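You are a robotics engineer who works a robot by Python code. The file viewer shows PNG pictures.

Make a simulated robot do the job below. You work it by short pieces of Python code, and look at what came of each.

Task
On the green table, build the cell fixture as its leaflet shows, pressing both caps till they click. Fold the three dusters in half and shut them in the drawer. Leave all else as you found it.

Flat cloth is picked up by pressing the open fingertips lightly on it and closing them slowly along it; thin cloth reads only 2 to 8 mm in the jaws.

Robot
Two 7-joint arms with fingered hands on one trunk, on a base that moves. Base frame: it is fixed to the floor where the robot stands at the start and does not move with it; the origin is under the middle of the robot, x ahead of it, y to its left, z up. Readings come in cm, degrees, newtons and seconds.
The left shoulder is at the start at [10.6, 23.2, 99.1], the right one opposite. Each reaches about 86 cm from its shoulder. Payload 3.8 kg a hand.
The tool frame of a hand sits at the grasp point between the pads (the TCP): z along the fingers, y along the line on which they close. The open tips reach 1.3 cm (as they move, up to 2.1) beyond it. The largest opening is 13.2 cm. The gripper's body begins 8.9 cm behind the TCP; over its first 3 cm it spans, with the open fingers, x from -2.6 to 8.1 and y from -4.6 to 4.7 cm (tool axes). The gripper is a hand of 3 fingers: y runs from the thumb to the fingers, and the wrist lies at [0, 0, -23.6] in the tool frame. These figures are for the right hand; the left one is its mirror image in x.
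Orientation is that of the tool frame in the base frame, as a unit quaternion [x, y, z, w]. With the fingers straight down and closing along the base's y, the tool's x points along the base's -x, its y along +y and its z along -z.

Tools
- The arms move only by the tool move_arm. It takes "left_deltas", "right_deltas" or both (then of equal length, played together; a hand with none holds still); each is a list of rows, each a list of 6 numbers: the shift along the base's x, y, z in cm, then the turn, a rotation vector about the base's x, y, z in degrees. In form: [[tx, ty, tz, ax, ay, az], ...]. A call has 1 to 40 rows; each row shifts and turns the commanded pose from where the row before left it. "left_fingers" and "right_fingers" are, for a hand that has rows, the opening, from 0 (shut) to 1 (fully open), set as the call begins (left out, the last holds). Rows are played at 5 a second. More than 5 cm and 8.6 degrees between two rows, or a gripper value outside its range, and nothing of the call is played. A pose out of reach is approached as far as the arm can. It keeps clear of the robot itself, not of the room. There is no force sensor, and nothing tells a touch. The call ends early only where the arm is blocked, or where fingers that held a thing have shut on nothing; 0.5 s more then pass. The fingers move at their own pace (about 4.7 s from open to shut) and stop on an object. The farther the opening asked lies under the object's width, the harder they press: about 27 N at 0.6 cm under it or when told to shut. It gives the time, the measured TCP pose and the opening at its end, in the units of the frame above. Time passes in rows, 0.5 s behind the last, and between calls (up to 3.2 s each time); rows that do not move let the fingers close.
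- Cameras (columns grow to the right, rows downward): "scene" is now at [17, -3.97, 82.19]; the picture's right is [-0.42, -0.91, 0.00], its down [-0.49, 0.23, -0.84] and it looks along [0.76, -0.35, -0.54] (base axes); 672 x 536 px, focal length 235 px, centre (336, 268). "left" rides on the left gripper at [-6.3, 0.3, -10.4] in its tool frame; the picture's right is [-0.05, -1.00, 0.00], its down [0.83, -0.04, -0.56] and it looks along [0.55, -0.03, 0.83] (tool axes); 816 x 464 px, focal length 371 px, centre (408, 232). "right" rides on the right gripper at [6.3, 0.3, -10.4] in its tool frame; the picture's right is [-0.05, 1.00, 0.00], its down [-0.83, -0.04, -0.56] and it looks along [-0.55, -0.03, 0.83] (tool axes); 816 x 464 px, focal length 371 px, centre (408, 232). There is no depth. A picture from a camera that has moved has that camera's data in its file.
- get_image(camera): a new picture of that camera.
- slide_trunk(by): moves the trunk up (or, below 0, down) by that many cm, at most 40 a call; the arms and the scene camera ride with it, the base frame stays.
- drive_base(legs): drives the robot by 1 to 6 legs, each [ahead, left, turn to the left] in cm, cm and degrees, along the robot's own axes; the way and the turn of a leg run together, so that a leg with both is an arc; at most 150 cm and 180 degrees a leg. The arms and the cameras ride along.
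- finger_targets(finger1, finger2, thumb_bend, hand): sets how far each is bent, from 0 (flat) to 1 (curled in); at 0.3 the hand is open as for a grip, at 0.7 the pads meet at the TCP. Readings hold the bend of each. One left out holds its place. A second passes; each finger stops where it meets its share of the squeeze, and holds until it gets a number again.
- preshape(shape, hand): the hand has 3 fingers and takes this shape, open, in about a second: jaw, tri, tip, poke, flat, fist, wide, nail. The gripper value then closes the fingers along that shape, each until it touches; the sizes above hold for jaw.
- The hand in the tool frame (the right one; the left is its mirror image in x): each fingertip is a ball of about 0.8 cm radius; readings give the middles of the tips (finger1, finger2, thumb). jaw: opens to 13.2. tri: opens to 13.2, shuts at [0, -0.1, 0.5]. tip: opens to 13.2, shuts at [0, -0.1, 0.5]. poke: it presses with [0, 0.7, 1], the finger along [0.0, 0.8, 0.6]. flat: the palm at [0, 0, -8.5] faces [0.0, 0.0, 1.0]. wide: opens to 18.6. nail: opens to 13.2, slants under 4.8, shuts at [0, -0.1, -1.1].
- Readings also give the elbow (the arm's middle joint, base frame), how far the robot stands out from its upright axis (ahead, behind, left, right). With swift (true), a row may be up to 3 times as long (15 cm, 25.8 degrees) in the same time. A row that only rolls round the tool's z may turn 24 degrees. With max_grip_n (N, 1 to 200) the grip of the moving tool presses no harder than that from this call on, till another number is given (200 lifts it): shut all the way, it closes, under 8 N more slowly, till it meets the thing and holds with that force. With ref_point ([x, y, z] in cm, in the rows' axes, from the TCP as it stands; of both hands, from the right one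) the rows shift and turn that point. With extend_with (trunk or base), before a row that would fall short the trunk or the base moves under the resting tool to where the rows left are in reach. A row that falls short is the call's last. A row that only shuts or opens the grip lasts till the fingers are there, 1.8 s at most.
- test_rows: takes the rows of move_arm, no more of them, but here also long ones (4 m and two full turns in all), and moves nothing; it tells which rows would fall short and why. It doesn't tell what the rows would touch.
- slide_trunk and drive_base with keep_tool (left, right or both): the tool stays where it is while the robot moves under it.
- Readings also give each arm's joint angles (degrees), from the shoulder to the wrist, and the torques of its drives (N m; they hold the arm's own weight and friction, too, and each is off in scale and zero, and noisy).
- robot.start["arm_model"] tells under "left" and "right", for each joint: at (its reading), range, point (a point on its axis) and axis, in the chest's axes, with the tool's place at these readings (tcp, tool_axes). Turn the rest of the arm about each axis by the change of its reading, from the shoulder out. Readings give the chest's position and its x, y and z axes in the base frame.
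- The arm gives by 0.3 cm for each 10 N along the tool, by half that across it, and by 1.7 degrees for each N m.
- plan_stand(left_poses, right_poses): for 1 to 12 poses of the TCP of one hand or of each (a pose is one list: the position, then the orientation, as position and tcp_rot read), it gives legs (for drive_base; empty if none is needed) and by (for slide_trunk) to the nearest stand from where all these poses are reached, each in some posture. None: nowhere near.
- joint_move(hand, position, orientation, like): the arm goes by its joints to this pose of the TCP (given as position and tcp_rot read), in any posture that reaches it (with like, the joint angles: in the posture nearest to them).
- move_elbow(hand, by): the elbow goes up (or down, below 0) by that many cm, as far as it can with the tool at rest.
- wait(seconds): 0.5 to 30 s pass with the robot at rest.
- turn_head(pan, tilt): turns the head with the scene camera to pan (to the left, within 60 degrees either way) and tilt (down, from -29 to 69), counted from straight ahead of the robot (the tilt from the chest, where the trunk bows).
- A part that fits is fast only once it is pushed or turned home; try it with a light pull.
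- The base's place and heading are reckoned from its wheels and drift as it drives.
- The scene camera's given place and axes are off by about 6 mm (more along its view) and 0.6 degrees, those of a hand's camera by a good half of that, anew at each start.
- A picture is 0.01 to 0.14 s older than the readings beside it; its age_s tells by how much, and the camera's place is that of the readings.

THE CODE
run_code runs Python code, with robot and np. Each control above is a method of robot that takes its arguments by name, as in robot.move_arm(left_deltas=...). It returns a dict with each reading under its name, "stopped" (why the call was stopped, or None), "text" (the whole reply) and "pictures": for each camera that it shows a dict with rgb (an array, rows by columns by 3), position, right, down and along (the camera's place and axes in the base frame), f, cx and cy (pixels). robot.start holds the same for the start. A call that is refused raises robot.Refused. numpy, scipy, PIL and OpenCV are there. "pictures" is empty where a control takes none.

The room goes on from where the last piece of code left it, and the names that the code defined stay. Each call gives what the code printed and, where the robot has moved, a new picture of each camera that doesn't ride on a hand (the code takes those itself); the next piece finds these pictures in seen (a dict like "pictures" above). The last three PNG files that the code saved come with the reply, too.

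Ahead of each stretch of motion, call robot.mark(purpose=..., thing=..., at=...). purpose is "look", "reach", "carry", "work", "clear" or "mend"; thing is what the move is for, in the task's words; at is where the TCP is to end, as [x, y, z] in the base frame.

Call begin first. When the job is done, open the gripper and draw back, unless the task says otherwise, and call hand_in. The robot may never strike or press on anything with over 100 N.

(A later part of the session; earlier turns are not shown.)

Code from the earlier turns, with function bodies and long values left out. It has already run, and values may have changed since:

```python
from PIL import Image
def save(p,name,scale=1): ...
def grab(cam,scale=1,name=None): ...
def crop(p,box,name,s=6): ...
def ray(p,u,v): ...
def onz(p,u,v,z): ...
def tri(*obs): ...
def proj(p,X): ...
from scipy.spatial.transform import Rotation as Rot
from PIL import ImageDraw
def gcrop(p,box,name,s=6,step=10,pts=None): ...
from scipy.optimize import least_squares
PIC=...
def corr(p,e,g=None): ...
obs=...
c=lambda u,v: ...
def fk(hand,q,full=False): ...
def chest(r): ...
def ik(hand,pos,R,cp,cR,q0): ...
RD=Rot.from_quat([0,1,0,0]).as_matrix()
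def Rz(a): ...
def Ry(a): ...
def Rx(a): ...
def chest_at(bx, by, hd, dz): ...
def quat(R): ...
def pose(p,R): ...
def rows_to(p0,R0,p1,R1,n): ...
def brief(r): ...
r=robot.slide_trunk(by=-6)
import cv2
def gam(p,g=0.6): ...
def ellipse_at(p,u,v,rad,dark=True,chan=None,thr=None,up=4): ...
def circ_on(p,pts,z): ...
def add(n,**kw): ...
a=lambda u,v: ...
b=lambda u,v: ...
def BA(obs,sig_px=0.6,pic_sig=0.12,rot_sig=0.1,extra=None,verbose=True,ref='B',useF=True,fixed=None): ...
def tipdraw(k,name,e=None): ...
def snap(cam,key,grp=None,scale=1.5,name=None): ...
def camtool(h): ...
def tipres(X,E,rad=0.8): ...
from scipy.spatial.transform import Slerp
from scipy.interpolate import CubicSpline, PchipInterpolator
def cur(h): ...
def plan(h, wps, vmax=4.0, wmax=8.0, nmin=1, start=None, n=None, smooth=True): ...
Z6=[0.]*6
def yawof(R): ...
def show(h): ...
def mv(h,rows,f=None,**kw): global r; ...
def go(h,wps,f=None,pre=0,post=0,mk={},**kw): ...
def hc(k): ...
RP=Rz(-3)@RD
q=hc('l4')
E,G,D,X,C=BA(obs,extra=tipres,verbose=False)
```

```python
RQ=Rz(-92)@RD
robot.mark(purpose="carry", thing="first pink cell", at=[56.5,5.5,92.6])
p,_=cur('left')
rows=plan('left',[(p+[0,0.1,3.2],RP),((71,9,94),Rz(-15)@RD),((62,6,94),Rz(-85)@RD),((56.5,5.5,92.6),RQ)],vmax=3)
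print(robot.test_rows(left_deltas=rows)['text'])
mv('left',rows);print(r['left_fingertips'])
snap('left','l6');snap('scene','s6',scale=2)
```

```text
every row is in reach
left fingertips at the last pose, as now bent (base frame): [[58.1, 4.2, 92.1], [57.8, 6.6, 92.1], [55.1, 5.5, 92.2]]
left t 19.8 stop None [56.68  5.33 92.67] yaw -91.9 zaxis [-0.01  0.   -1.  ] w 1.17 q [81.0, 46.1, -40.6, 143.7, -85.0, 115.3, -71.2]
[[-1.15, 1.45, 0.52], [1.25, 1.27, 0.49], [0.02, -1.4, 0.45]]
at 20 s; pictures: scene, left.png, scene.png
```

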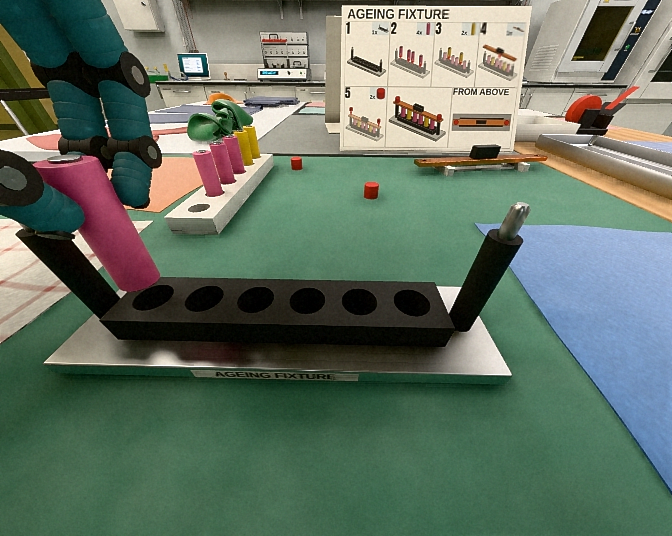

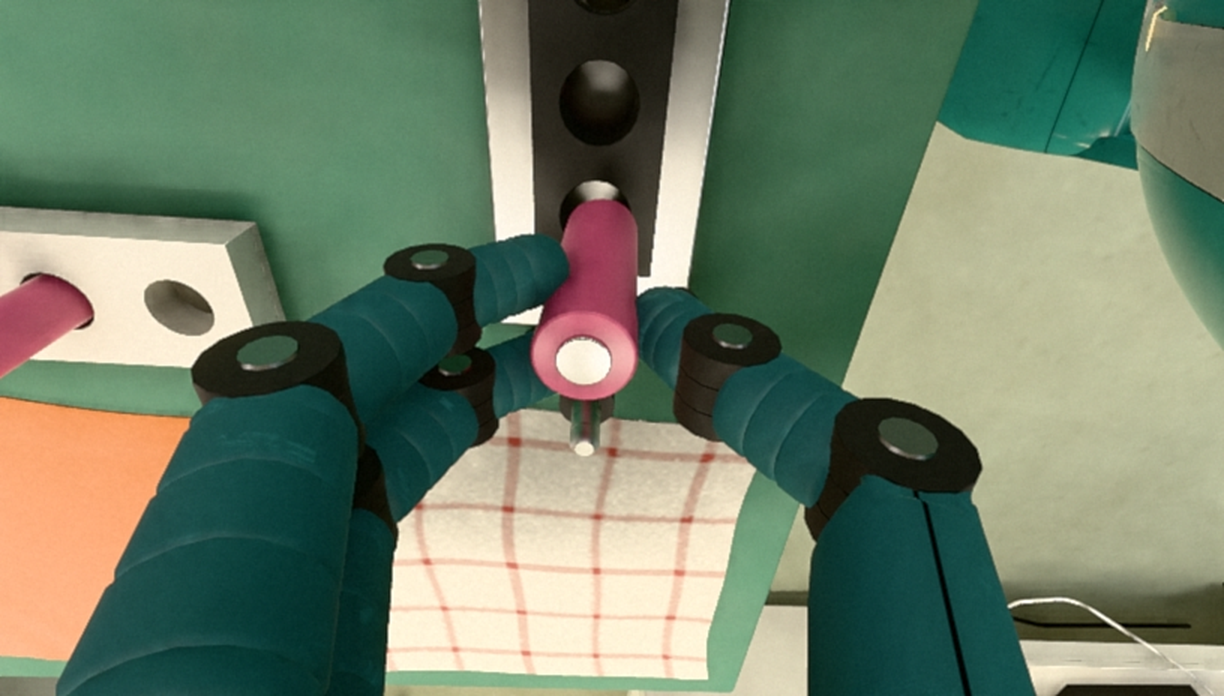

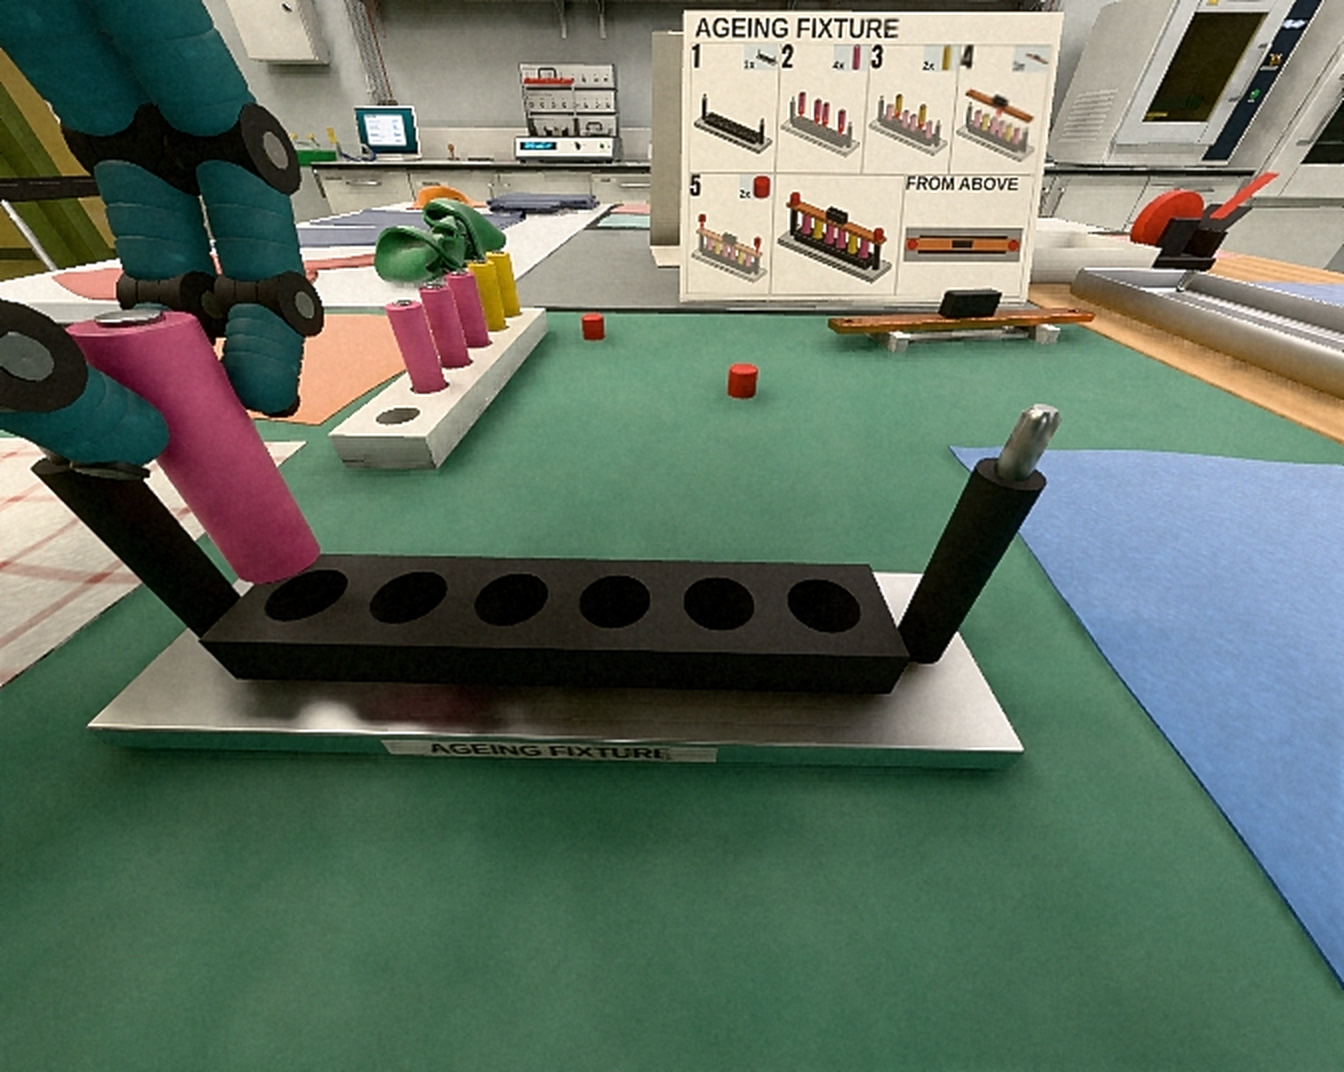

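```python
# fixture model (world frame of the fit)
Hc=np.array([X['h%d'%i] for i in range(1,7)]);FC=Hc.mean(0);ey=(Hc[0]-Hc[5]);ey[2]=0;ey/=np.linalg.norm(ey);ez=np.array([0,0,1.]);ex=np.cross(ey,ez)
HOLE=[FC+ey*3.4*(2.5-i) for i in range(6)];RH=1.125
print(FC,ey,[np.round(HOLE[i]-Hc[i],2) for i in range(6)])
def bil(g,pts):
    from scipy.ndimage import map_coordinates
    pts=np.asarray(pts);return map_coordinates(g,[pts[...,1]-.5,pts[...,0]-.5],order=1,mode='nearest')
def projN(p,P):
    d=np.asarray(P,float)-p['position'];z=d@p['along']
    return np.stack([p['cx']+p['f']*(d@p['right'])/z,p['cy']+p['f']*(d@p['down'])/z],-1)
def circ3(c,rad,ax=ez,n=48):
    a1=np.cross(ax,[0,1.,0.01]);a1/=np.linalg.norm(a1);a2=np.cross(ax,a1);th=np.linspace(0,2*np.pi,n,endpoint=False)
    return c+rad*(np.outer(np.cos(th),a1)+np.outer(np.sin(th),a2))
def pert(q,x):
    q=dict(q);R=Rot.from_rotvec(np.radians(x[3:6])).as_matrix();q['position']=q['position']+x[:3]
    for a_ in ('right','down','along'): q[a_]=R@q[a_]
    return q
def box_edges(c,hx,hy,n=14):
    out=[]
    for s in (-1,1):
        out.append(np.array([c+s*hx*ex+t*ey for t in np.linspace(-hy+.3,hy-.3,n*3)]))
        out.append(np.array([c+s*hy*ey+t*ex for t in np.linspace(-hx+.3,hx-.3,n)]))
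    return out
def fixture_curves(holes):
    cs=[circ3(HOLE[i],RH) for i in holes]
    return cs
def overlay(q,curves,name,box=None,s=3,pts=None,g=0.6):
    box=box or (0,0,q['rgb'].shape[1],q['rgb'].shape[0])
    im=Image.fromarray(gam(q,g)['rgb']).crop(box);im=im.resize((int(im.width*s),int(im.height*s)),Image.BICUBIC);d=ImageDraw.Draw(im)
    for c in curves:
        uv=c if np.shape(c)[1]==2 else projN(q,c)
        d.line([tuple((x-box[:2])*s) for x in np.vstack([uv,uv[:1]])],fill=(255,255,0))
    if pts is not None:
        for x in pts:
            x=(np.array(x)-box[:2])*s;d.ellipse([x[0]-1,x[1]-1,x[0]+1,x[1]+1],fill=(0,255,255))
    im.save(name)
def hsv(p): return cv2.cvtColor(p['rgb'],cv2.COLOR_RGB2HSV).astype(np.float32)
def edge_fit(q,curves,valid=None,sig=(.5,.5,.5,.15,.15,.15),rng=(8,4,2.5),closed=True,minc=0.08):
    g=np.log(cv2.GaussianBlur(q['rgb'].astype(np.float32).mean(2),(0,0),0.7)+12)
    x=np.zeros(6);H,W=g.shape
    for rg in rng:
        qq=pert(q,x);P=[];T=[];N=[]
        for c in curves:
            uv=projN(qq,c);t=np.roll(uv,-1,0)-np.roll(uv,1,0);n=np.c_[t[:,1],-t[:,0]];n/=np.linalg.norm(n,axis=1)[:,None]
            if np.mean(np.sum((uv-uv.mean(0))*n,1))<0: n=-n
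            s=np.arange(-rg,rg+.01,.25)
            for P3,u,nn in zip(c,uv,n):
                if not(3<u[0]<W-3 and 3<u[1]<H-3): continue
                L=u+np.outer(s,nn)
                if valid is not None and bil(valid,L).min()<.5: continue
                gr=bil(g,L+.75*nn)-bil(g,L-.75*nn);j=np.argmax(gr)
                if gr[j]<minc or j in(0,len(s)-1): continue
                P.append(P3);T.append(L[j]);N.append(nn)
        P,T,N=map(np.array,(P,T,N))
        f=lambda x:np.r_[np.sum((projN(pert(q,x),P)-T)*N,1)/1.0,x/np.array(sig)]
        sol=least_squares(f,x,loss='cauchy',f_scale=0.7);x=sol.x
    return pert(q,x),x,T,np.median(np.abs(sol.fun[:-6]))
def cellmask(p,col):
    h=hsv(p)
    if col=='pink': m=(h[...,0]>155)&(h[...,1]>70)&(h[...,2]>45)
    elif col=='yellow': m=(h[...,0]>15)&(h[...,0]<32)&(h[...,1]>120)&(h[...,2]>45)
    else: m=((h[...,0]<6)|(h[...,0]>174))&(h[...,1]>140)&(h[...,2]>45)
    return m
def tealmask(p):
    h=hsv(p);return (h[...,0]>82)&(h[...,0]<105)&(h[...,1]>70)
def validmask(p):
    m=cellmask(p,'pink')|cellmask(p,'yellow')|tealmask(p)&(p['rgb'].max(2)>35)
    m=cv2.morphologyEx(m.astype(np.uint8),cv2.MORPH_OPEN,np.ones((3,3),np.uint8))
    return 1.-cv2.dilate(m,np.ones((3,3),np.uint8)).astype(np.float32)
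def wc(k):
    p=PIC[k];return corr(p,E[p['cam']],D['armoff'][p['cam']])
qs,xs,Ts,es=edge_fit(wc('s6'),fixture_curves(range(6)),validmask(PIC['s6']));print(xs,es)
ql,xl,Tl,el=edge_fit(wc('l6'),fixture_curves(range(3)),validmask(PIC['l6']),rng=(12,5,2.5));print(xl,el)
overlay(qs,fixture_curves(range(6)),'c1.png',(0,140,460,350),3,Ts)
overlay(ql,fixture_curves(range(3)),'c2.png',(300,0,500,320),3.5,Tl)
print(PIC['s6']['position'],r['chest position'])
print(robot.test_rows(left_deltas=[[0,0,-1,0,0,0]]*4)['text'])
```

```text
[56.89 -3.08 85.19] [0.03 1.   0.  ] [array([-0.  ,  0.01, -0.04]), array([ 0.  ,  0.02, -0.03]), array([ 0.  ,  0.01, -0.01]), array([-0.  , -0.  ,  0.02]), array([ 0.  , -0.02,  0.02]), array([-0.  , -0.02,  0.04])]
[-0.14  0.09 -0.01 -0.33 -0.04 -0.02] 0.21456637482622687
[-0.1   0.14 -0.32  0.01  0.   -0.  ] 0.1448149578688999
[47.39 -6.18 96.15] [30.88, -6.02, 112.07]
left hand would fall short: row 1, 4 (row 1: joint 4, 6 at its end (1 is at the shoulder); short by 1.1 cm and 0.0 degrees; the last pose is in reach with the trunk moved by 5.0 cm; with extend_with the robot looks for a place from which the rows are in reach)
left fingertips at the last pose, as now bent (base frame): [[58.0, 4.2, 88.1], [57.8, 6.6, 88.1], [55.1, 5.5, 88.2]]
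at 20 s; pictures: scene, c1.png, c2.png
```

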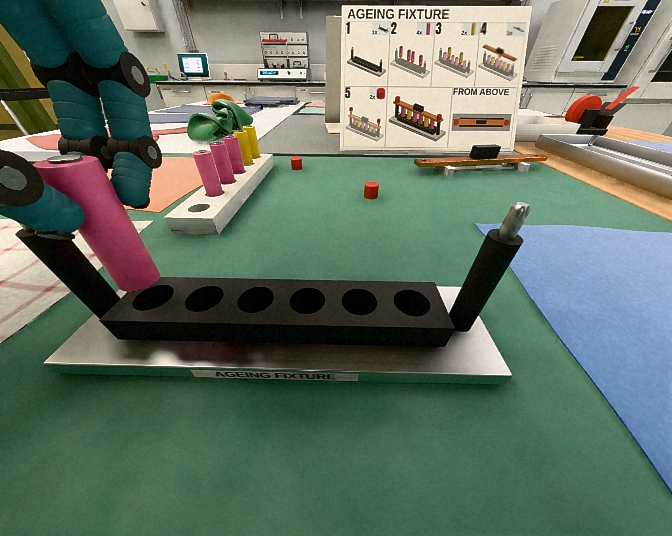

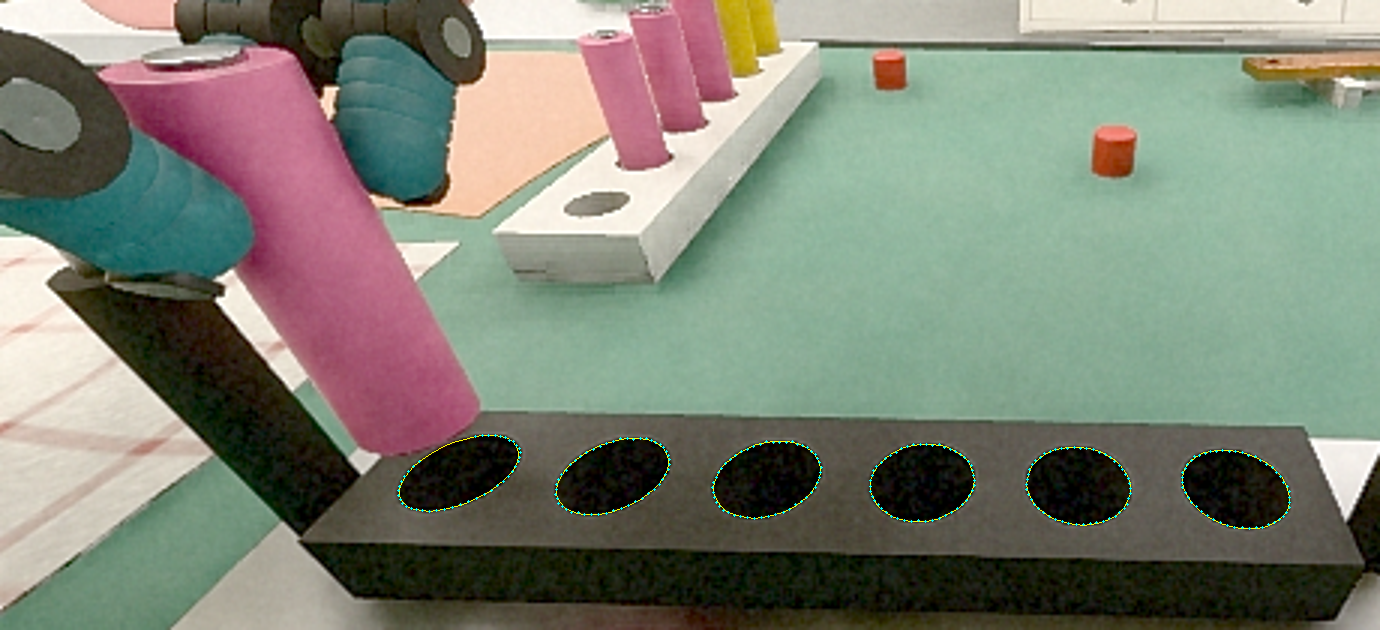

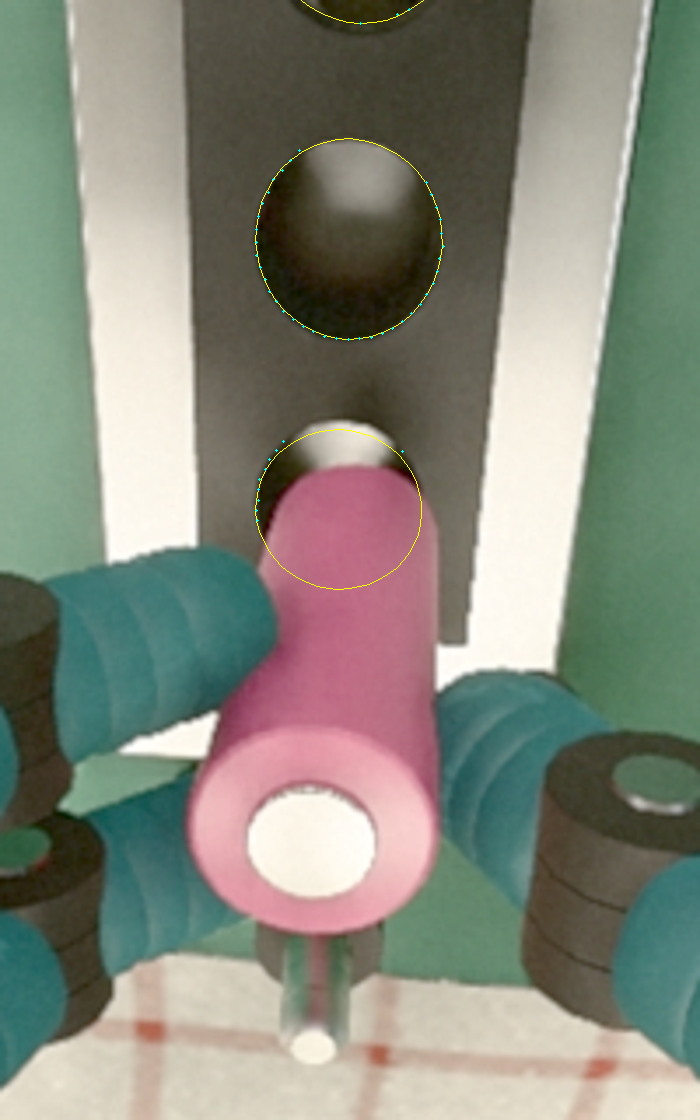

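```python
def edge_fit(q,curves,valid=None,sig=(.5,.5,.5,.15,.15,.15),rng=(8,4,2.5),minc=0.08,absg=False,freeR=False):
    g=np.log(cv2.GaussianBlur(q['rgb'].astype(np.float32).mean(2),(0,0),0.7)+12)
    x=np.zeros(7);H,W=g.shape;sig=np.r_[sig,0.1 if freeR else 1e-4]
    for it,rg in enumerate(rng):
        qq=pert(q,x);P=[];T=[];N=[];Dv=[]
        for c in curves:
            cc=c.mean(0);dv=c-cc;c2=c+dv*x[6]
            uv=projN(qq,c2);t=np.roll(uv,-1,0)-np.roll(uv,1,0);n=np.c_[t[:,1],-t[:,0]];n/=np.linalg.norm(n,axis=1)[:,None]
            if np.mean(np.sum((uv-uv.mean(0))*n,1))<0: n=-n
            s=np.arange(-rg,rg+.01,.25)
            for P3,d3,u,nn in zip(c,dv,uv,n):
                if not(2<u[0]<W-2 and 2<u[1]<H-2): continue
                L=u+np.outer(s,nn)
                if valid is not None and bil(valid,L).min()<.5: continue
                gr=bil(g,L+.75*nn)-bil(g,L-.75*nn)
                if absg and it>0: gr=np.abs(gr)
                j=np.argmax(gr)
                if gr[j]<minc or j in(0,len(s)-1): continue
                P.append(P3);T.append(L[j]);N.append(nn);Dv.append(d3)
        P,T,N,Dv=map(np.array,(P,T,N,Dv))
        f=lambda x:np.r_[np.sum((projN(pert(q,x),P+Dv*x[6])-T)*N,1)/1.0,x/sig]
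        sol=least_squares(f,x,loss='soft_l1',f_scale=0.7,x_scale=sig);x=sol.x
    return pert(q,x),x,T,np.median(np.abs(sol.fun[:-7]))
qs,xs,Ts,es=edge_fit(wc('s6'),fixture_curves(range(6)),validmask(PIC['s6']),freeR=True);print(xs,es,RH*(1+xs[6]))
ql,xl,Tl,el=edge_fit(wc('l6'),fixture_curves(range(3)),validmask(PIC['l6']),rng=(12,6,4,2.5),absg=True,freeR=True);print(xl,el,RH*(1+xl[6]))
def blob_edge(p,col,seed,others=()):
    m=cellmask(p,col).astype(np.uint8)
    m=cv2.morphologyEx(m,cv2.MORPH_CLOSE,np.ones((3,3),np.uint8));m=cv2.morphologyEx(m,cv2.MORPH_OPEN,np.ones((3,3),np.uint8))
    n,lab=cv2.connectedComponents(m);l=lab[int(seed[1]),int(seed[0])]
    return lab==l
def cyl_hull(q,bot,ax,L,rad):
    uv=projN(q,np.vstack([circ3(bot,rad,ax,60),circ3(bot+ax*L,rad,ax,60)]))
    idx=cv2.convexHull(uv.astype(np.float32),returnPoints=False)[:,0];return uv[idx]
def sdist(hull,pts):
    A=hull;B=np.roll(hull,-1,0);t=B-A;t/=np.linalg.norm(t,axis=1)[:,None]+1e-9;n=np.c_[t[:,1],-t[:,0]]
    n*=np.sign(np.sum((A-A.mean(0))*n,1))[:,None]
    return np.max(np.einsum('pij,ij->pi',pts[:,None,:]-A[None],n),1)
def chroma(p,col):
    g=cv2.GaussianBlur(p['rgb'].astype(np.float32),(0,0),0.6);R_,G_,B_=g[...,0],g[...,1],g[...,2]
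    if col=='yellow': return (np.minimum(R_,G_*1.2)-B_)/(R_+G_+B_+60)
    return (R_-G_)/(R_+G_+B_+60)
def cyl_fit(qs_,col,bot0,ax0=ez,L=7.0,rad=1.05,rngs=(14,7,3),freeRL=False,prior=None):
    x=np.r_[bot0,ax0[:2]/ax0[2],L,rad];x0=x.copy()
    axf=lambda x:np.r_[x[3:5],1]/np.linalg.norm(np.r_[x[3:5],1])
    ch=[chroma(q,col) for q in qs_];cm=[cellmask(q,col).astype(np.float32) for q in qs_]
    tm=[cv2.dilate(cv2.morphologyEx((tealmask(q)&(q['rgb'].max(2)>25)).astype(np.uint8),cv2.MORPH_OPEN,np.ones((3,3),np.uint8)),np.ones((3,3),np.uint8)).astype(np.float32) for q in qs_]
    sig=np.array([1,1,1,.2,.2,.3 if freeRL else .01,.1 if freeRL else .003])
    for rg in rngs:
        TT=[]
        for q,c,m,t in zip(qs_,ch,cm,tm):
            hl=cyl_hull(q,x[:3],axf(x),x[5],x[6]);hl=np.vstack([hl,hl[:1]]);d=np.r_[0,np.cumsum(np.linalg.norm(np.diff(hl,axis=0),axis=1))]
            ss=np.arange(0,d[-1],2.5);uv=np.c_[np.interp(ss,d,hl[:,0]),np.interp(ss,d,hl[:,1])]
            tt=np.roll(uv,-1,0)-np.roll(uv,1,0);n=np.c_[tt[:,1],-tt[:,0]];n/=np.linalg.norm(n,axis=1)[:,None]
            if np.mean(np.sum((uv-uv.mean(0))*n,1))<0: n=-n
            s=np.arange(-rg,rg+.01,.25);T=[];H,W=c.shape
            for u,nn in zip(uv,n):
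                if not(3<u[0]<W-3 and 3<u[1]<H-3): continue
                Ln=u+np.outer(s,nn);gr=bil(c,Ln-.75*nn)-bil(c,Ln+.75*nn);j=np.argmax(gr)
                if gr[j]<0.025 or j in(0,len(s)-1): continue
                if bil(m,Ln[j]-2.5*nn[None])[0]<.5 or bil(t,Ln[j]+np.outer([1.5,3],nn)).max()>.5: continue
                T.append(Ln[j])
            TT.append(np.array(T))
        def f(x):
            return np.concatenate([sdist(cyl_hull(q,x[:3],axf(x),x[5],x[6]),T) for q,T in zip(qs_,TT) if len(T)]+[(x-x0)/sig])
        sol=least_squares(f,x,loss='cauchy' if rg<8 else 'soft_l1',f_scale=0.8,x_scale=sig);x=sol.x
    return x[:3],axf(x),x[5],x[6],TT,np.median(np.abs(sol.fun[:-7]))
bot,ax,L_,rad_,TT,e_=cyl_fit([qs,ql],'pink',HOLE[0]+[0,0,1.2],freeRL=True)
print(bot-HOLE[0],np.degrees(ax[:2]),L_,rad_,e_)
overlay(qs,[cyl_hull(qs,bot,ax,L_,rad_)],'c1.png',(0,140,260,330),4,TT[0])
overlay(ql,[cyl_hull(ql,bot,ax,L_,rad_)]+[circ3(HOLE[i],RH*(1+xl[6])) for i in range(3)],'c2.png',(300,0,500,320),3.5,np.vstack([TT[1],Tl]))
```

```text
[-0.15  0.08 -0.02 -0.31 -0.08 -0.    0.  ] 0.23213367723707548 1.1289960816815239
[-0.11  0.02  0.28  0.    0.01 -0.03  0.03] 0.21750916815069885 1.1615805243380621
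[-0.29 -0.26  1.75] [ 2.32 -1.78] 7.0707305941262115 1.012815124036233 0.33480052675497607
at 20 s; pictures: c1.png, c2.png
```

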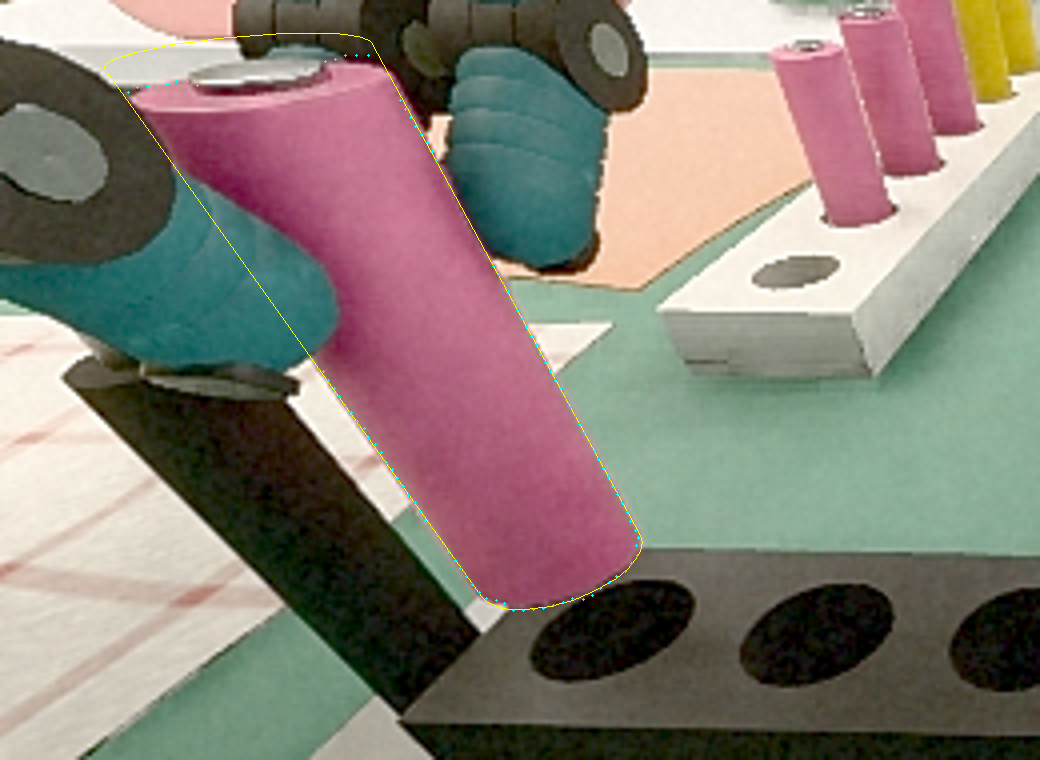

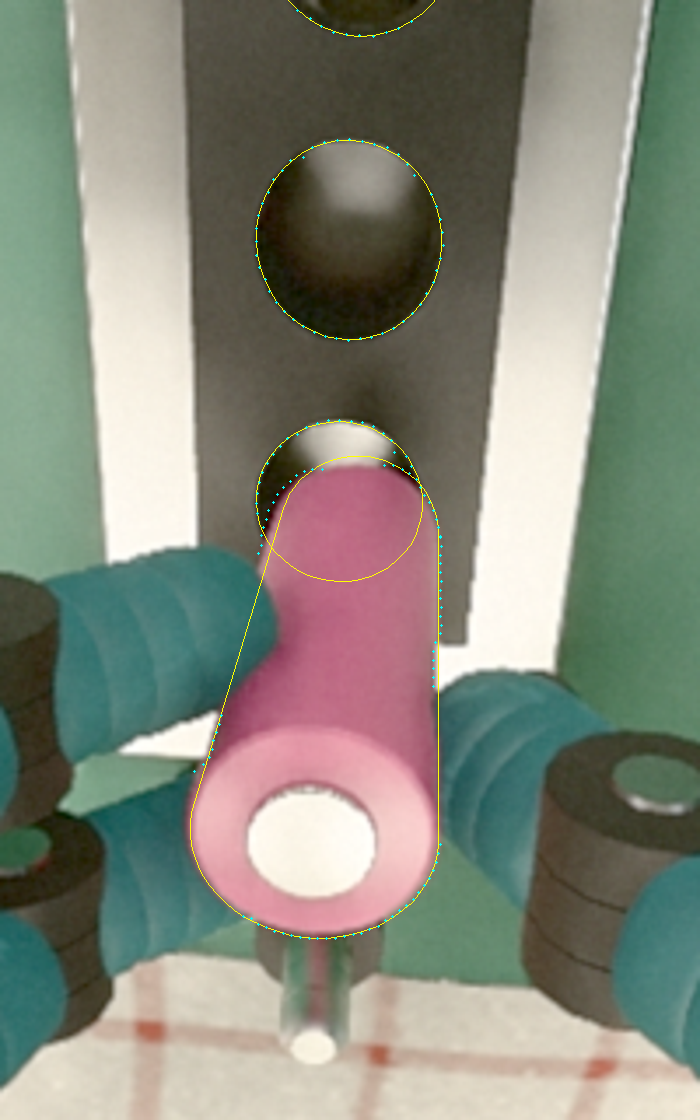

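```python
for i in range(6): add('h%d'%(i+1),s6=proj(qs,HOLE[i]))
for i in range(3): add('h%d'%(i+1),l6=proj(ql,HOLE[i]))
add('pinL',l6=(389.7,298.6));add('blFL',l6=(433.4,184.3),s6=(301/3,140+541/3));add('pinR',s6=(520.8,205.5));add('blFR',s6=(1363/3,140+565/3))
add('plFL',s6=b(88,726));add('plFR',s6=b(1023,751));add('cap1',s6=b(743,367.5));add('cap2',s6=b(593,315.5));add('lTL',s6=b(684,11));add('lTR',s6=b(1063,13))
add('cb6',l6=(300+312/3.5,843/3.5),s6=(261/4,140+73/4))
add('rkR',l6=a(256,222),s6=(641/3,140+234/3),s3=(533/2.5,140+195/2.5),l4=a(685,260),l5=a(700,328) )
del obs['rkR']['l5']; del obs['rkR']['l6']
add('rkR',l6=a(227,247))
del obs['postL']
E,G,D,X,C=BA(obs,extra=tipres)
print(G['s6'],G['l6'])
```

```text
postR [ 56.47 -15.16  90.14] {}
pinR [ 56.55 -15.18  91.83] {'l3': [1.0, 0.5]}
plFL [53.78 11.07 82.94] {}
plFR [ 52.75 -16.78  83.04] {}
blFL [55.36  7.61 84.99] {}
blFR [ 54.62 -13.54  85.02] {}
cell1 [73.15  9.87 88.97] {}
lTL [124.73  -8.56 108.  ] {}
lTR [124.29 -51.35 108.21] {}
barH [ 96.3  -36.13  85.8 ] {}
cap1 [ 81.9  -12.31  83.52] {}
b1 [ 47.56 -21.86  81.89] {}
b2 [ 45.35 -46.55  82.05] {}
b3 [ 70.28 -49.3   82.  ] {}
b4 [ 72.62 -24.4   82.02] {'s3': [0.9, -0.2]}
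chk2 [48.53 17.37 81.81] {'l3': [0.8, -0.1]}
h6 [ 56.61 -11.5   85.09] {}
h5 [56.73 -8.09 85.08] {}
drBL [45.47  1.37 66.34] {}
h1 [57.23  5.51 84.99] {'l6': [0.3, 1.0]}
h2 [57.11  2.1  85.02] {}
h3 [56.98 -1.29 85.04] {}
h4 [56.85 -4.7  85.06] {}
plBL [61.11 10.87 82.88] {'s2': [1.2, 0.1]}
plBR [ 60.08 -17.11  83.06] {}
pinL [57.43  9.22 91.71] {}
chk3 [73.79 16.67 81.59] {}
or2 [76.27 17.3  81.63] {'s3': [-0.9, -0.3]}
btn1 [73.14  9.89 88.97] {}
btn2 [77.68  9.63 88.93] {'l3': [0.1, -3.4], 'l4': [-0.1, 0.9]}
btn3 [82.3   9.5  88.92] {}
btn4 [86.97  9.34 88.82] {}
btn5 [91.37  8.95 88.89] {}
btn6 [95.95  8.81 88.81] {}
bhL [ 94.02 -24.    83.43] {}
bhR [ 97.19 -48.25  83.86] {}
cap2 [95.97  0.72 83.45] {}
cb6 [57.31  5.16 93.61] {}
rkR [70.44  7.14 83.74] {'s6': [-0.8, 0.6], 'l6': [-0.3, -0.9]}
{'scene': array([ 0.17,  0.31, -1.02,  0.04,  0.44, -0.3 , -0.  ]), 'left': array([ 0.19, -0.16,  0.22,  0.27, -0.12,  0.17, -0.  ]), 'right': array([ 0.05, -0.11, -0.5 , -0.39,  0.47,  0.03, -0.  ])}
{'A': array([0.29, 0.18, 0.1 ]), 'armoff': {'left': array([ 0.46, -0.03, -0.3 ]), 'right': array([0.16, 0.05, 0.22]), 'scene': array([0., 0., 0.])}}
[-0.05 -0.01  0.   -0.03 -0.05  0.  ] [-0.05  0.02 -0.04  0.01 -0.04  0.11]
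at 20 s; pictures: none, as the robot has not moved
```

```python
def level(X,E):
    out=list(tipres(X,E))
    for grp,s in ((['h%d'%i for i in range(1,7)]+['blFL','blFR'],.02),(['plFL','plFR','plBL','plBR'],.03),(['pinL','pinR'],.04),(['b1','b2','b3','b4','chk2','chk3','or2'],.12),(['btn%d'%i for i in range(1,7)],.04),(['cap1','cap2'],.05),(['bhL','bhR'],.05)):
        z=np.array([X[n][2] for n in grp]);out+=list((z-z.mean())/s)
    return out
del obs['btn2']['l3']
E,G,D,X,C=BA(obs,extra=level)
Hc=np.array([X['h%d'%i] for i in range(1,7)]);FC=Hc.mean(0);ey=(Hc[0]-Hc[5]);ey[2]=0;PITCH=np.linalg.norm(ey)/5;ey/=np.linalg.norm(ey);ex=np.cross(ey,ez)
HOLE=[FC+ey*PITCH*(2.5-i) for i in range(6)];RH=1.135;print(FC,ey,PITCH)
qs,ql=C['s6'],C['l6']
bot,ax,L_,rad_,TT,e_=cyl_fit([qs,ql],'pink',HOLE[0]+[0,0,1.5],freeRL=True)
print(bot-HOLE[0],np.degrees(ax[:2]),L_,rad_,e_)
overlay(qs,[cyl_hull(qs,bot,ax,L_,rad_)]+fixture_curves(range(3)),'c1.png',(0,140,260,330),4,TT[0])
overlay(ql,[cyl_hull(ql,bot,ax,L_,rad_)]+fixture_curves(range(3)),'c2.png',(300,0,500,320),3.5,TT[1])
```

```text
postR [ 56.24 -15.03  90.3 ] {}
pinR [ 56.32 -15.06  91.98] {'l3': [1.2, 0.5]}
plFL [53.58 11.17 83.21] {}
plFR [ 52.54 -16.62  83.21] {}
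blFL [55.15  7.69 85.25] {}
blFR [ 54.38 -13.37  85.24] {}
cell1 [72.82  9.92 89.26] {}
lTL [123.85  -8.53 108.2 ] {}
lTR [123.09 -50.8  108.19] {}
barH [ 95.82 -35.88  86.  ] {}
cap1 [ 81.53 -12.16  83.79] {}
b1 [ 47.37 -21.68  82.03] {}
b2 [ 45.19 -46.32  82.07] {}
b3 [ 70.05 -49.05  82.05] {}
b4 [ 72.37 -24.21  82.16] {}
chk2 [48.34 17.44 82.11] {}
h6 [ 56.39 -11.36  85.26] {}
h5 [56.52 -7.97 85.26] {}
drBL [45.29  1.53 66.65] {}
h1 [57.02  5.59 85.25] {'l6': [0.3, 1.1]}
h2 [56.89  2.2  85.26] {}
h3 [56.77 -1.18 85.26] {}
h4 [56.64 -4.58 85.26] {}
plBL [60.89 10.94 83.2 ] {'s2': [1.2, -0.0]}
plBR [ 59.85 -16.96  83.21] {}
pinL [57.21  9.28 91.96] {}
chk3 [73.53 16.71 81.95] {}
or2 [76.   17.34 81.99] {'s3': [-0.9, -0.3]}
btn1 [72.9   9.96 89.24] {}
btn2 [77.46  9.7  89.22] {}
btn3 [82.02  9.55 89.23] {}
btn4 [86.51  9.3  89.21] {}
btn5 [90.95  8.97 89.23] {}
btn6 [95.42  8.76 89.22] {}
bhL [ 93.49 -23.83  83.79] {}
bhR [ 97.01 -48.04  83.82] {'s2': [-0.9, -0.3]}
cap2 [95.54  0.8  83.79] {}
cb6 [57.08  5.23 93.84] {}
rkR [70.21  7.23 84.02] {'s6': [-0.8, 0.6], 's3': [-0.8, -0.2], 'l6': [-0.4, -0.8]}
{'scene': array([ 0.11,  0.33, -1.29,  0.14,  0.3 , -0.1 , -0.  ]), 'left': array([ 0.23, -0.16,  0.22,  0.24, -0.26,  0.06, -0.  ]), 'right': array([-0.02, -0.12, -0.49, -0.42,  0.7 ,  0.1 , -0.  ])}
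{'A': array([0.37, 0.16, 0.06]), 'armoff': {'left': array([ 0.22,  0.04, -0.13]), 'right': array([-0.04,  0.15,  0.2 ]), 'scene': array([0., 0., 0.])}}
[56.71 -2.88 85.26] [0.04 1.   0.  ] 3.393668890834482
[-0.27 -0.21  1.71] [ 2.76 -1.16] 6.812059136775867 1.0206681089704606 0.28912329400693826
at 20 s; pictures: c1.png, c2.png
```

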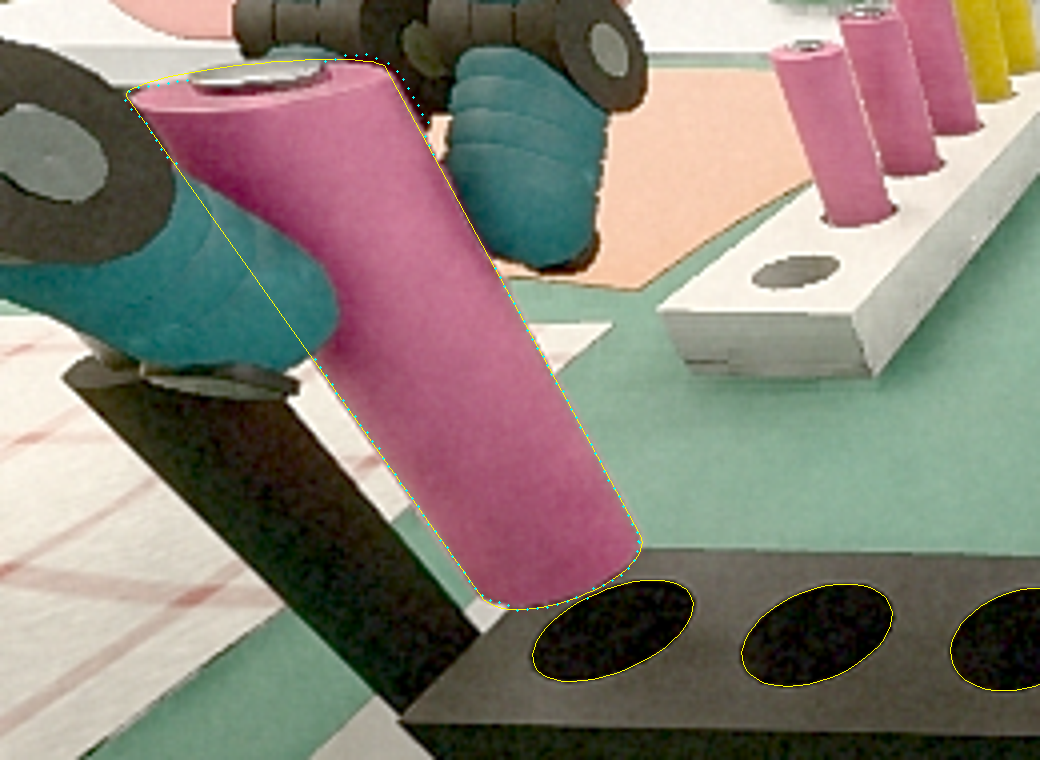

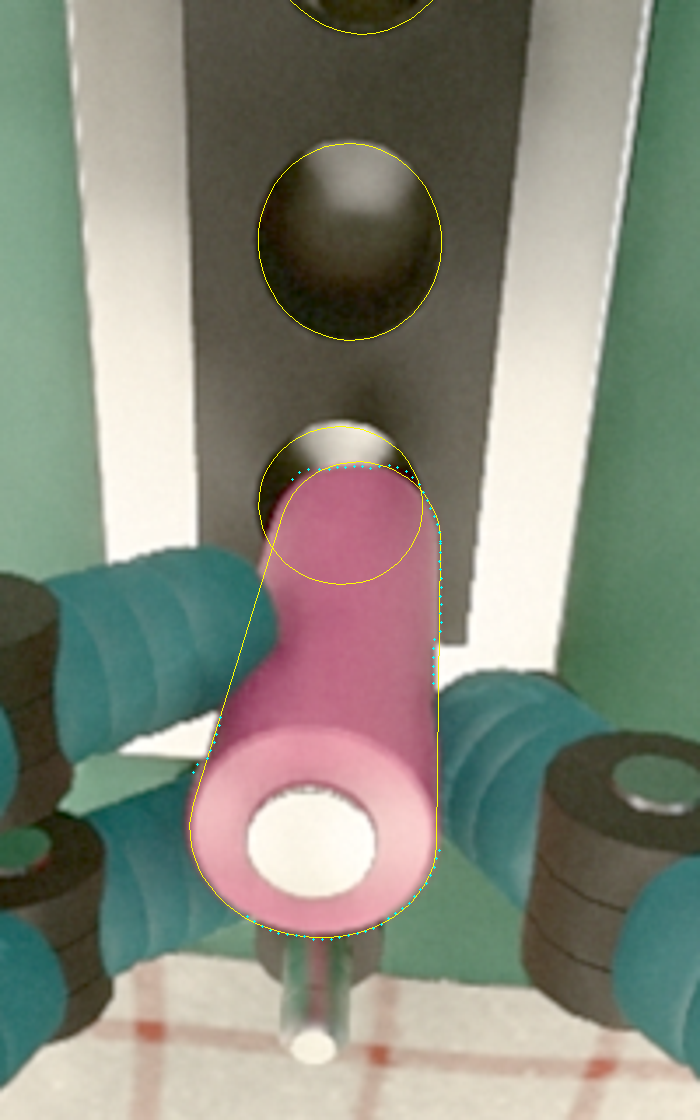

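```python
robot.mark(purpose="carry", thing="first pink cell", at=[56.7,5.5,89.3])
r=robot.slide_trunk(by=4,keep_tool='left');show('left');print(r['chest position'])
snap('left','l7');snap('scene','s7',scale=2)
print(robot.test_rows(left_deltas=[[0.2,0.2,-1,0,-2,0]]+[[0,0,-1,0,0,0]]*3)['text'])
```

```text
left t 20.3 stop None [56.73  5.32 92.66] yaw -91.9 zaxis [-0.  0. -1.] w 1.17 q [81.2, 46.1, -40.8, 143.7, -85.0, 115.3, -71.2]
[30.91, -6.01, 112.06]
left hand would fall short: row 1, 4 (row 1: joint 4, 6 at its end (1 is at the shoulder); short by 1.0 cm and 2.0 degrees; the last pose is in reach with the trunk moved by 5.0 cm; with extend_with the robot looks for a place from which the rows are in reach)
left fingertips at the last pose, as now bent (base frame): [[58.4, 4.3, 88.2], [58.2, 6.7, 88.2], [55.5, 5.6, 88.2]]
at 20 s; pictures: scene, left.png, scene.png
```

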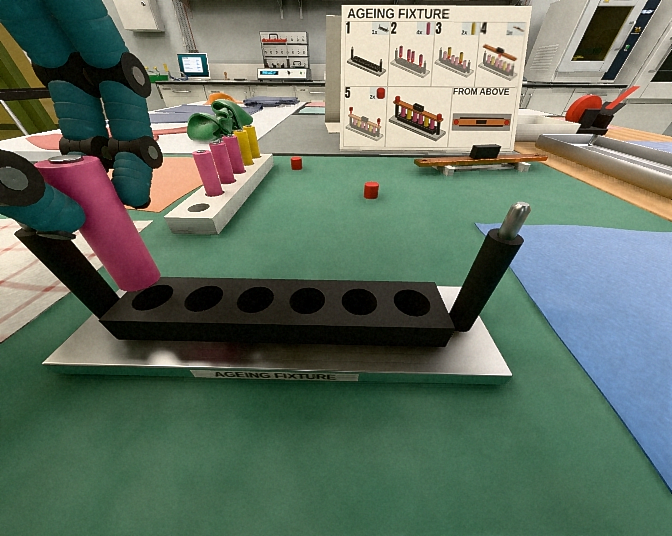

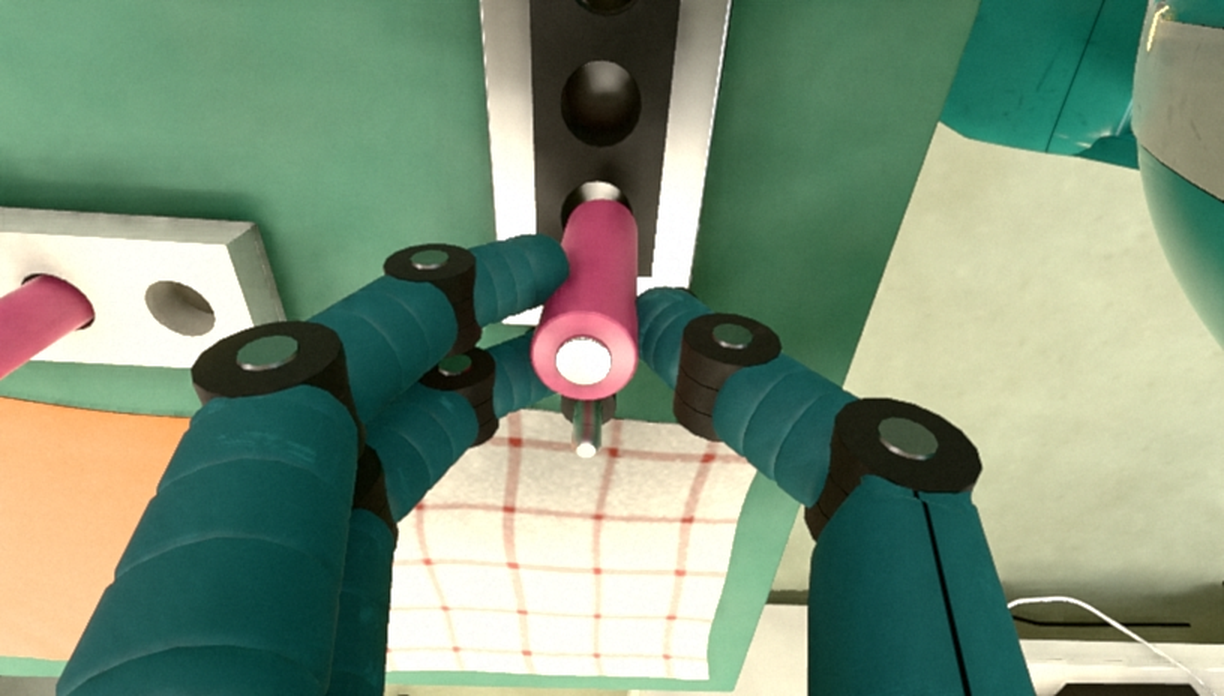

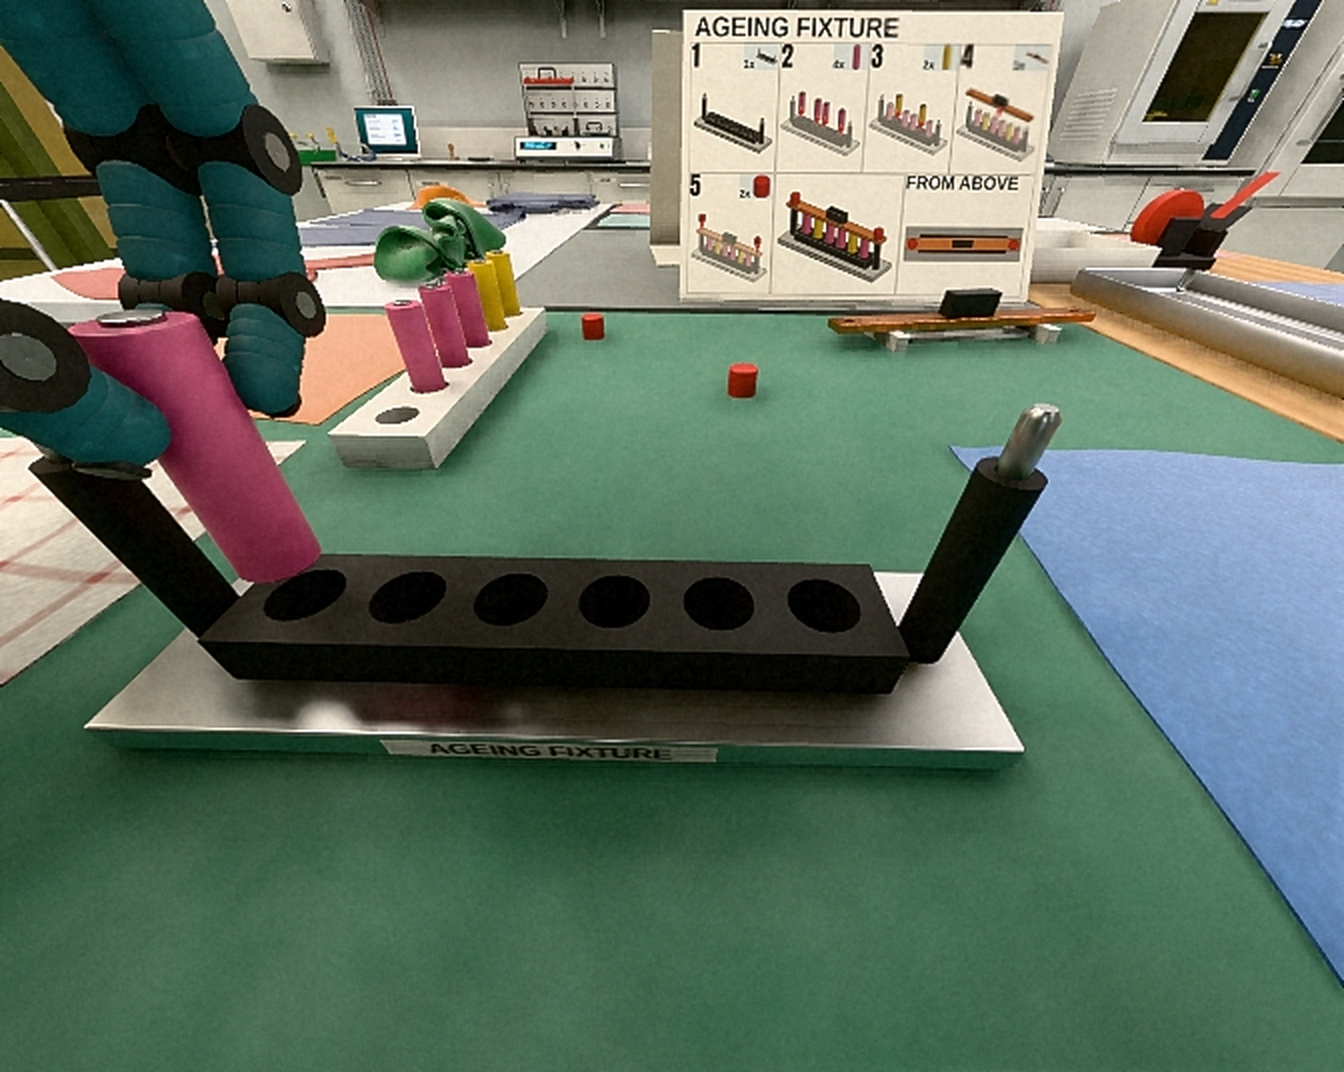

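```python
print(r['text'][:400])
r=robot.slide_trunk(by=4.5);print(r['text'][:200]);show('left');print(r['chest position'])
p,R=cur('left')
print(robot.test_rows(left_deltas=plan('left',[((56.9,5.5,92.3),R),((56.9,5.5,89),R)],vmax=1.5))['text'])
```

```text
time_s: 20.3
left_position: [56.73, 5.32, 92.66]
left_tcp_rot: [0.719, 0.695, 0.0, -0.002]
left_grip_width: 1.17
left_shape: jaw
left_bend: [0.66, 0.67, 0.67]
left_fingertips: [[-1.15, 1.45, 0.52], [1.25, 1.27, 0.49], [0.02, -1.4, 0.45]]
left_joint angles: [81.2, 46.1, -40.8, 143.7, -85.0, 115.3, -71.2]
left_joint torques: [8.13, 2.54, 3.58, -0.25, 0.03, 0.03, -0.01]
left_elbow: [63.5, 31.39, 103.
time_s: 21.5
left_position: [56.78, 5.33, 97.02]
left_tcp_rot: [0.719, 0.695, -0.002, -0.002]
left_grip_width: 1.17
left_shape: jaw
left_bend: [0.66, 0.67, 0.67]
left_fingertips: [[-1.15, 1.45, 0.52],
left t 21.5 stop None [56.78  5.33 97.02] yaw -91.9 zaxis [-0.01  0.   -1.  ] w 1.17 q [75.1, 48.0, -45.7, 138.8, -87.7, 110.0, -78.6]
[28.32, -5.99, 116.71]
every row is in reach
left fingertips at the last pose, as now bent (base frame): [[58.3, 4.3, 88.6], [58.2, 6.7, 88.6], [55.4, 5.6, 88.8]]
at 21 s; pictures: scene
```

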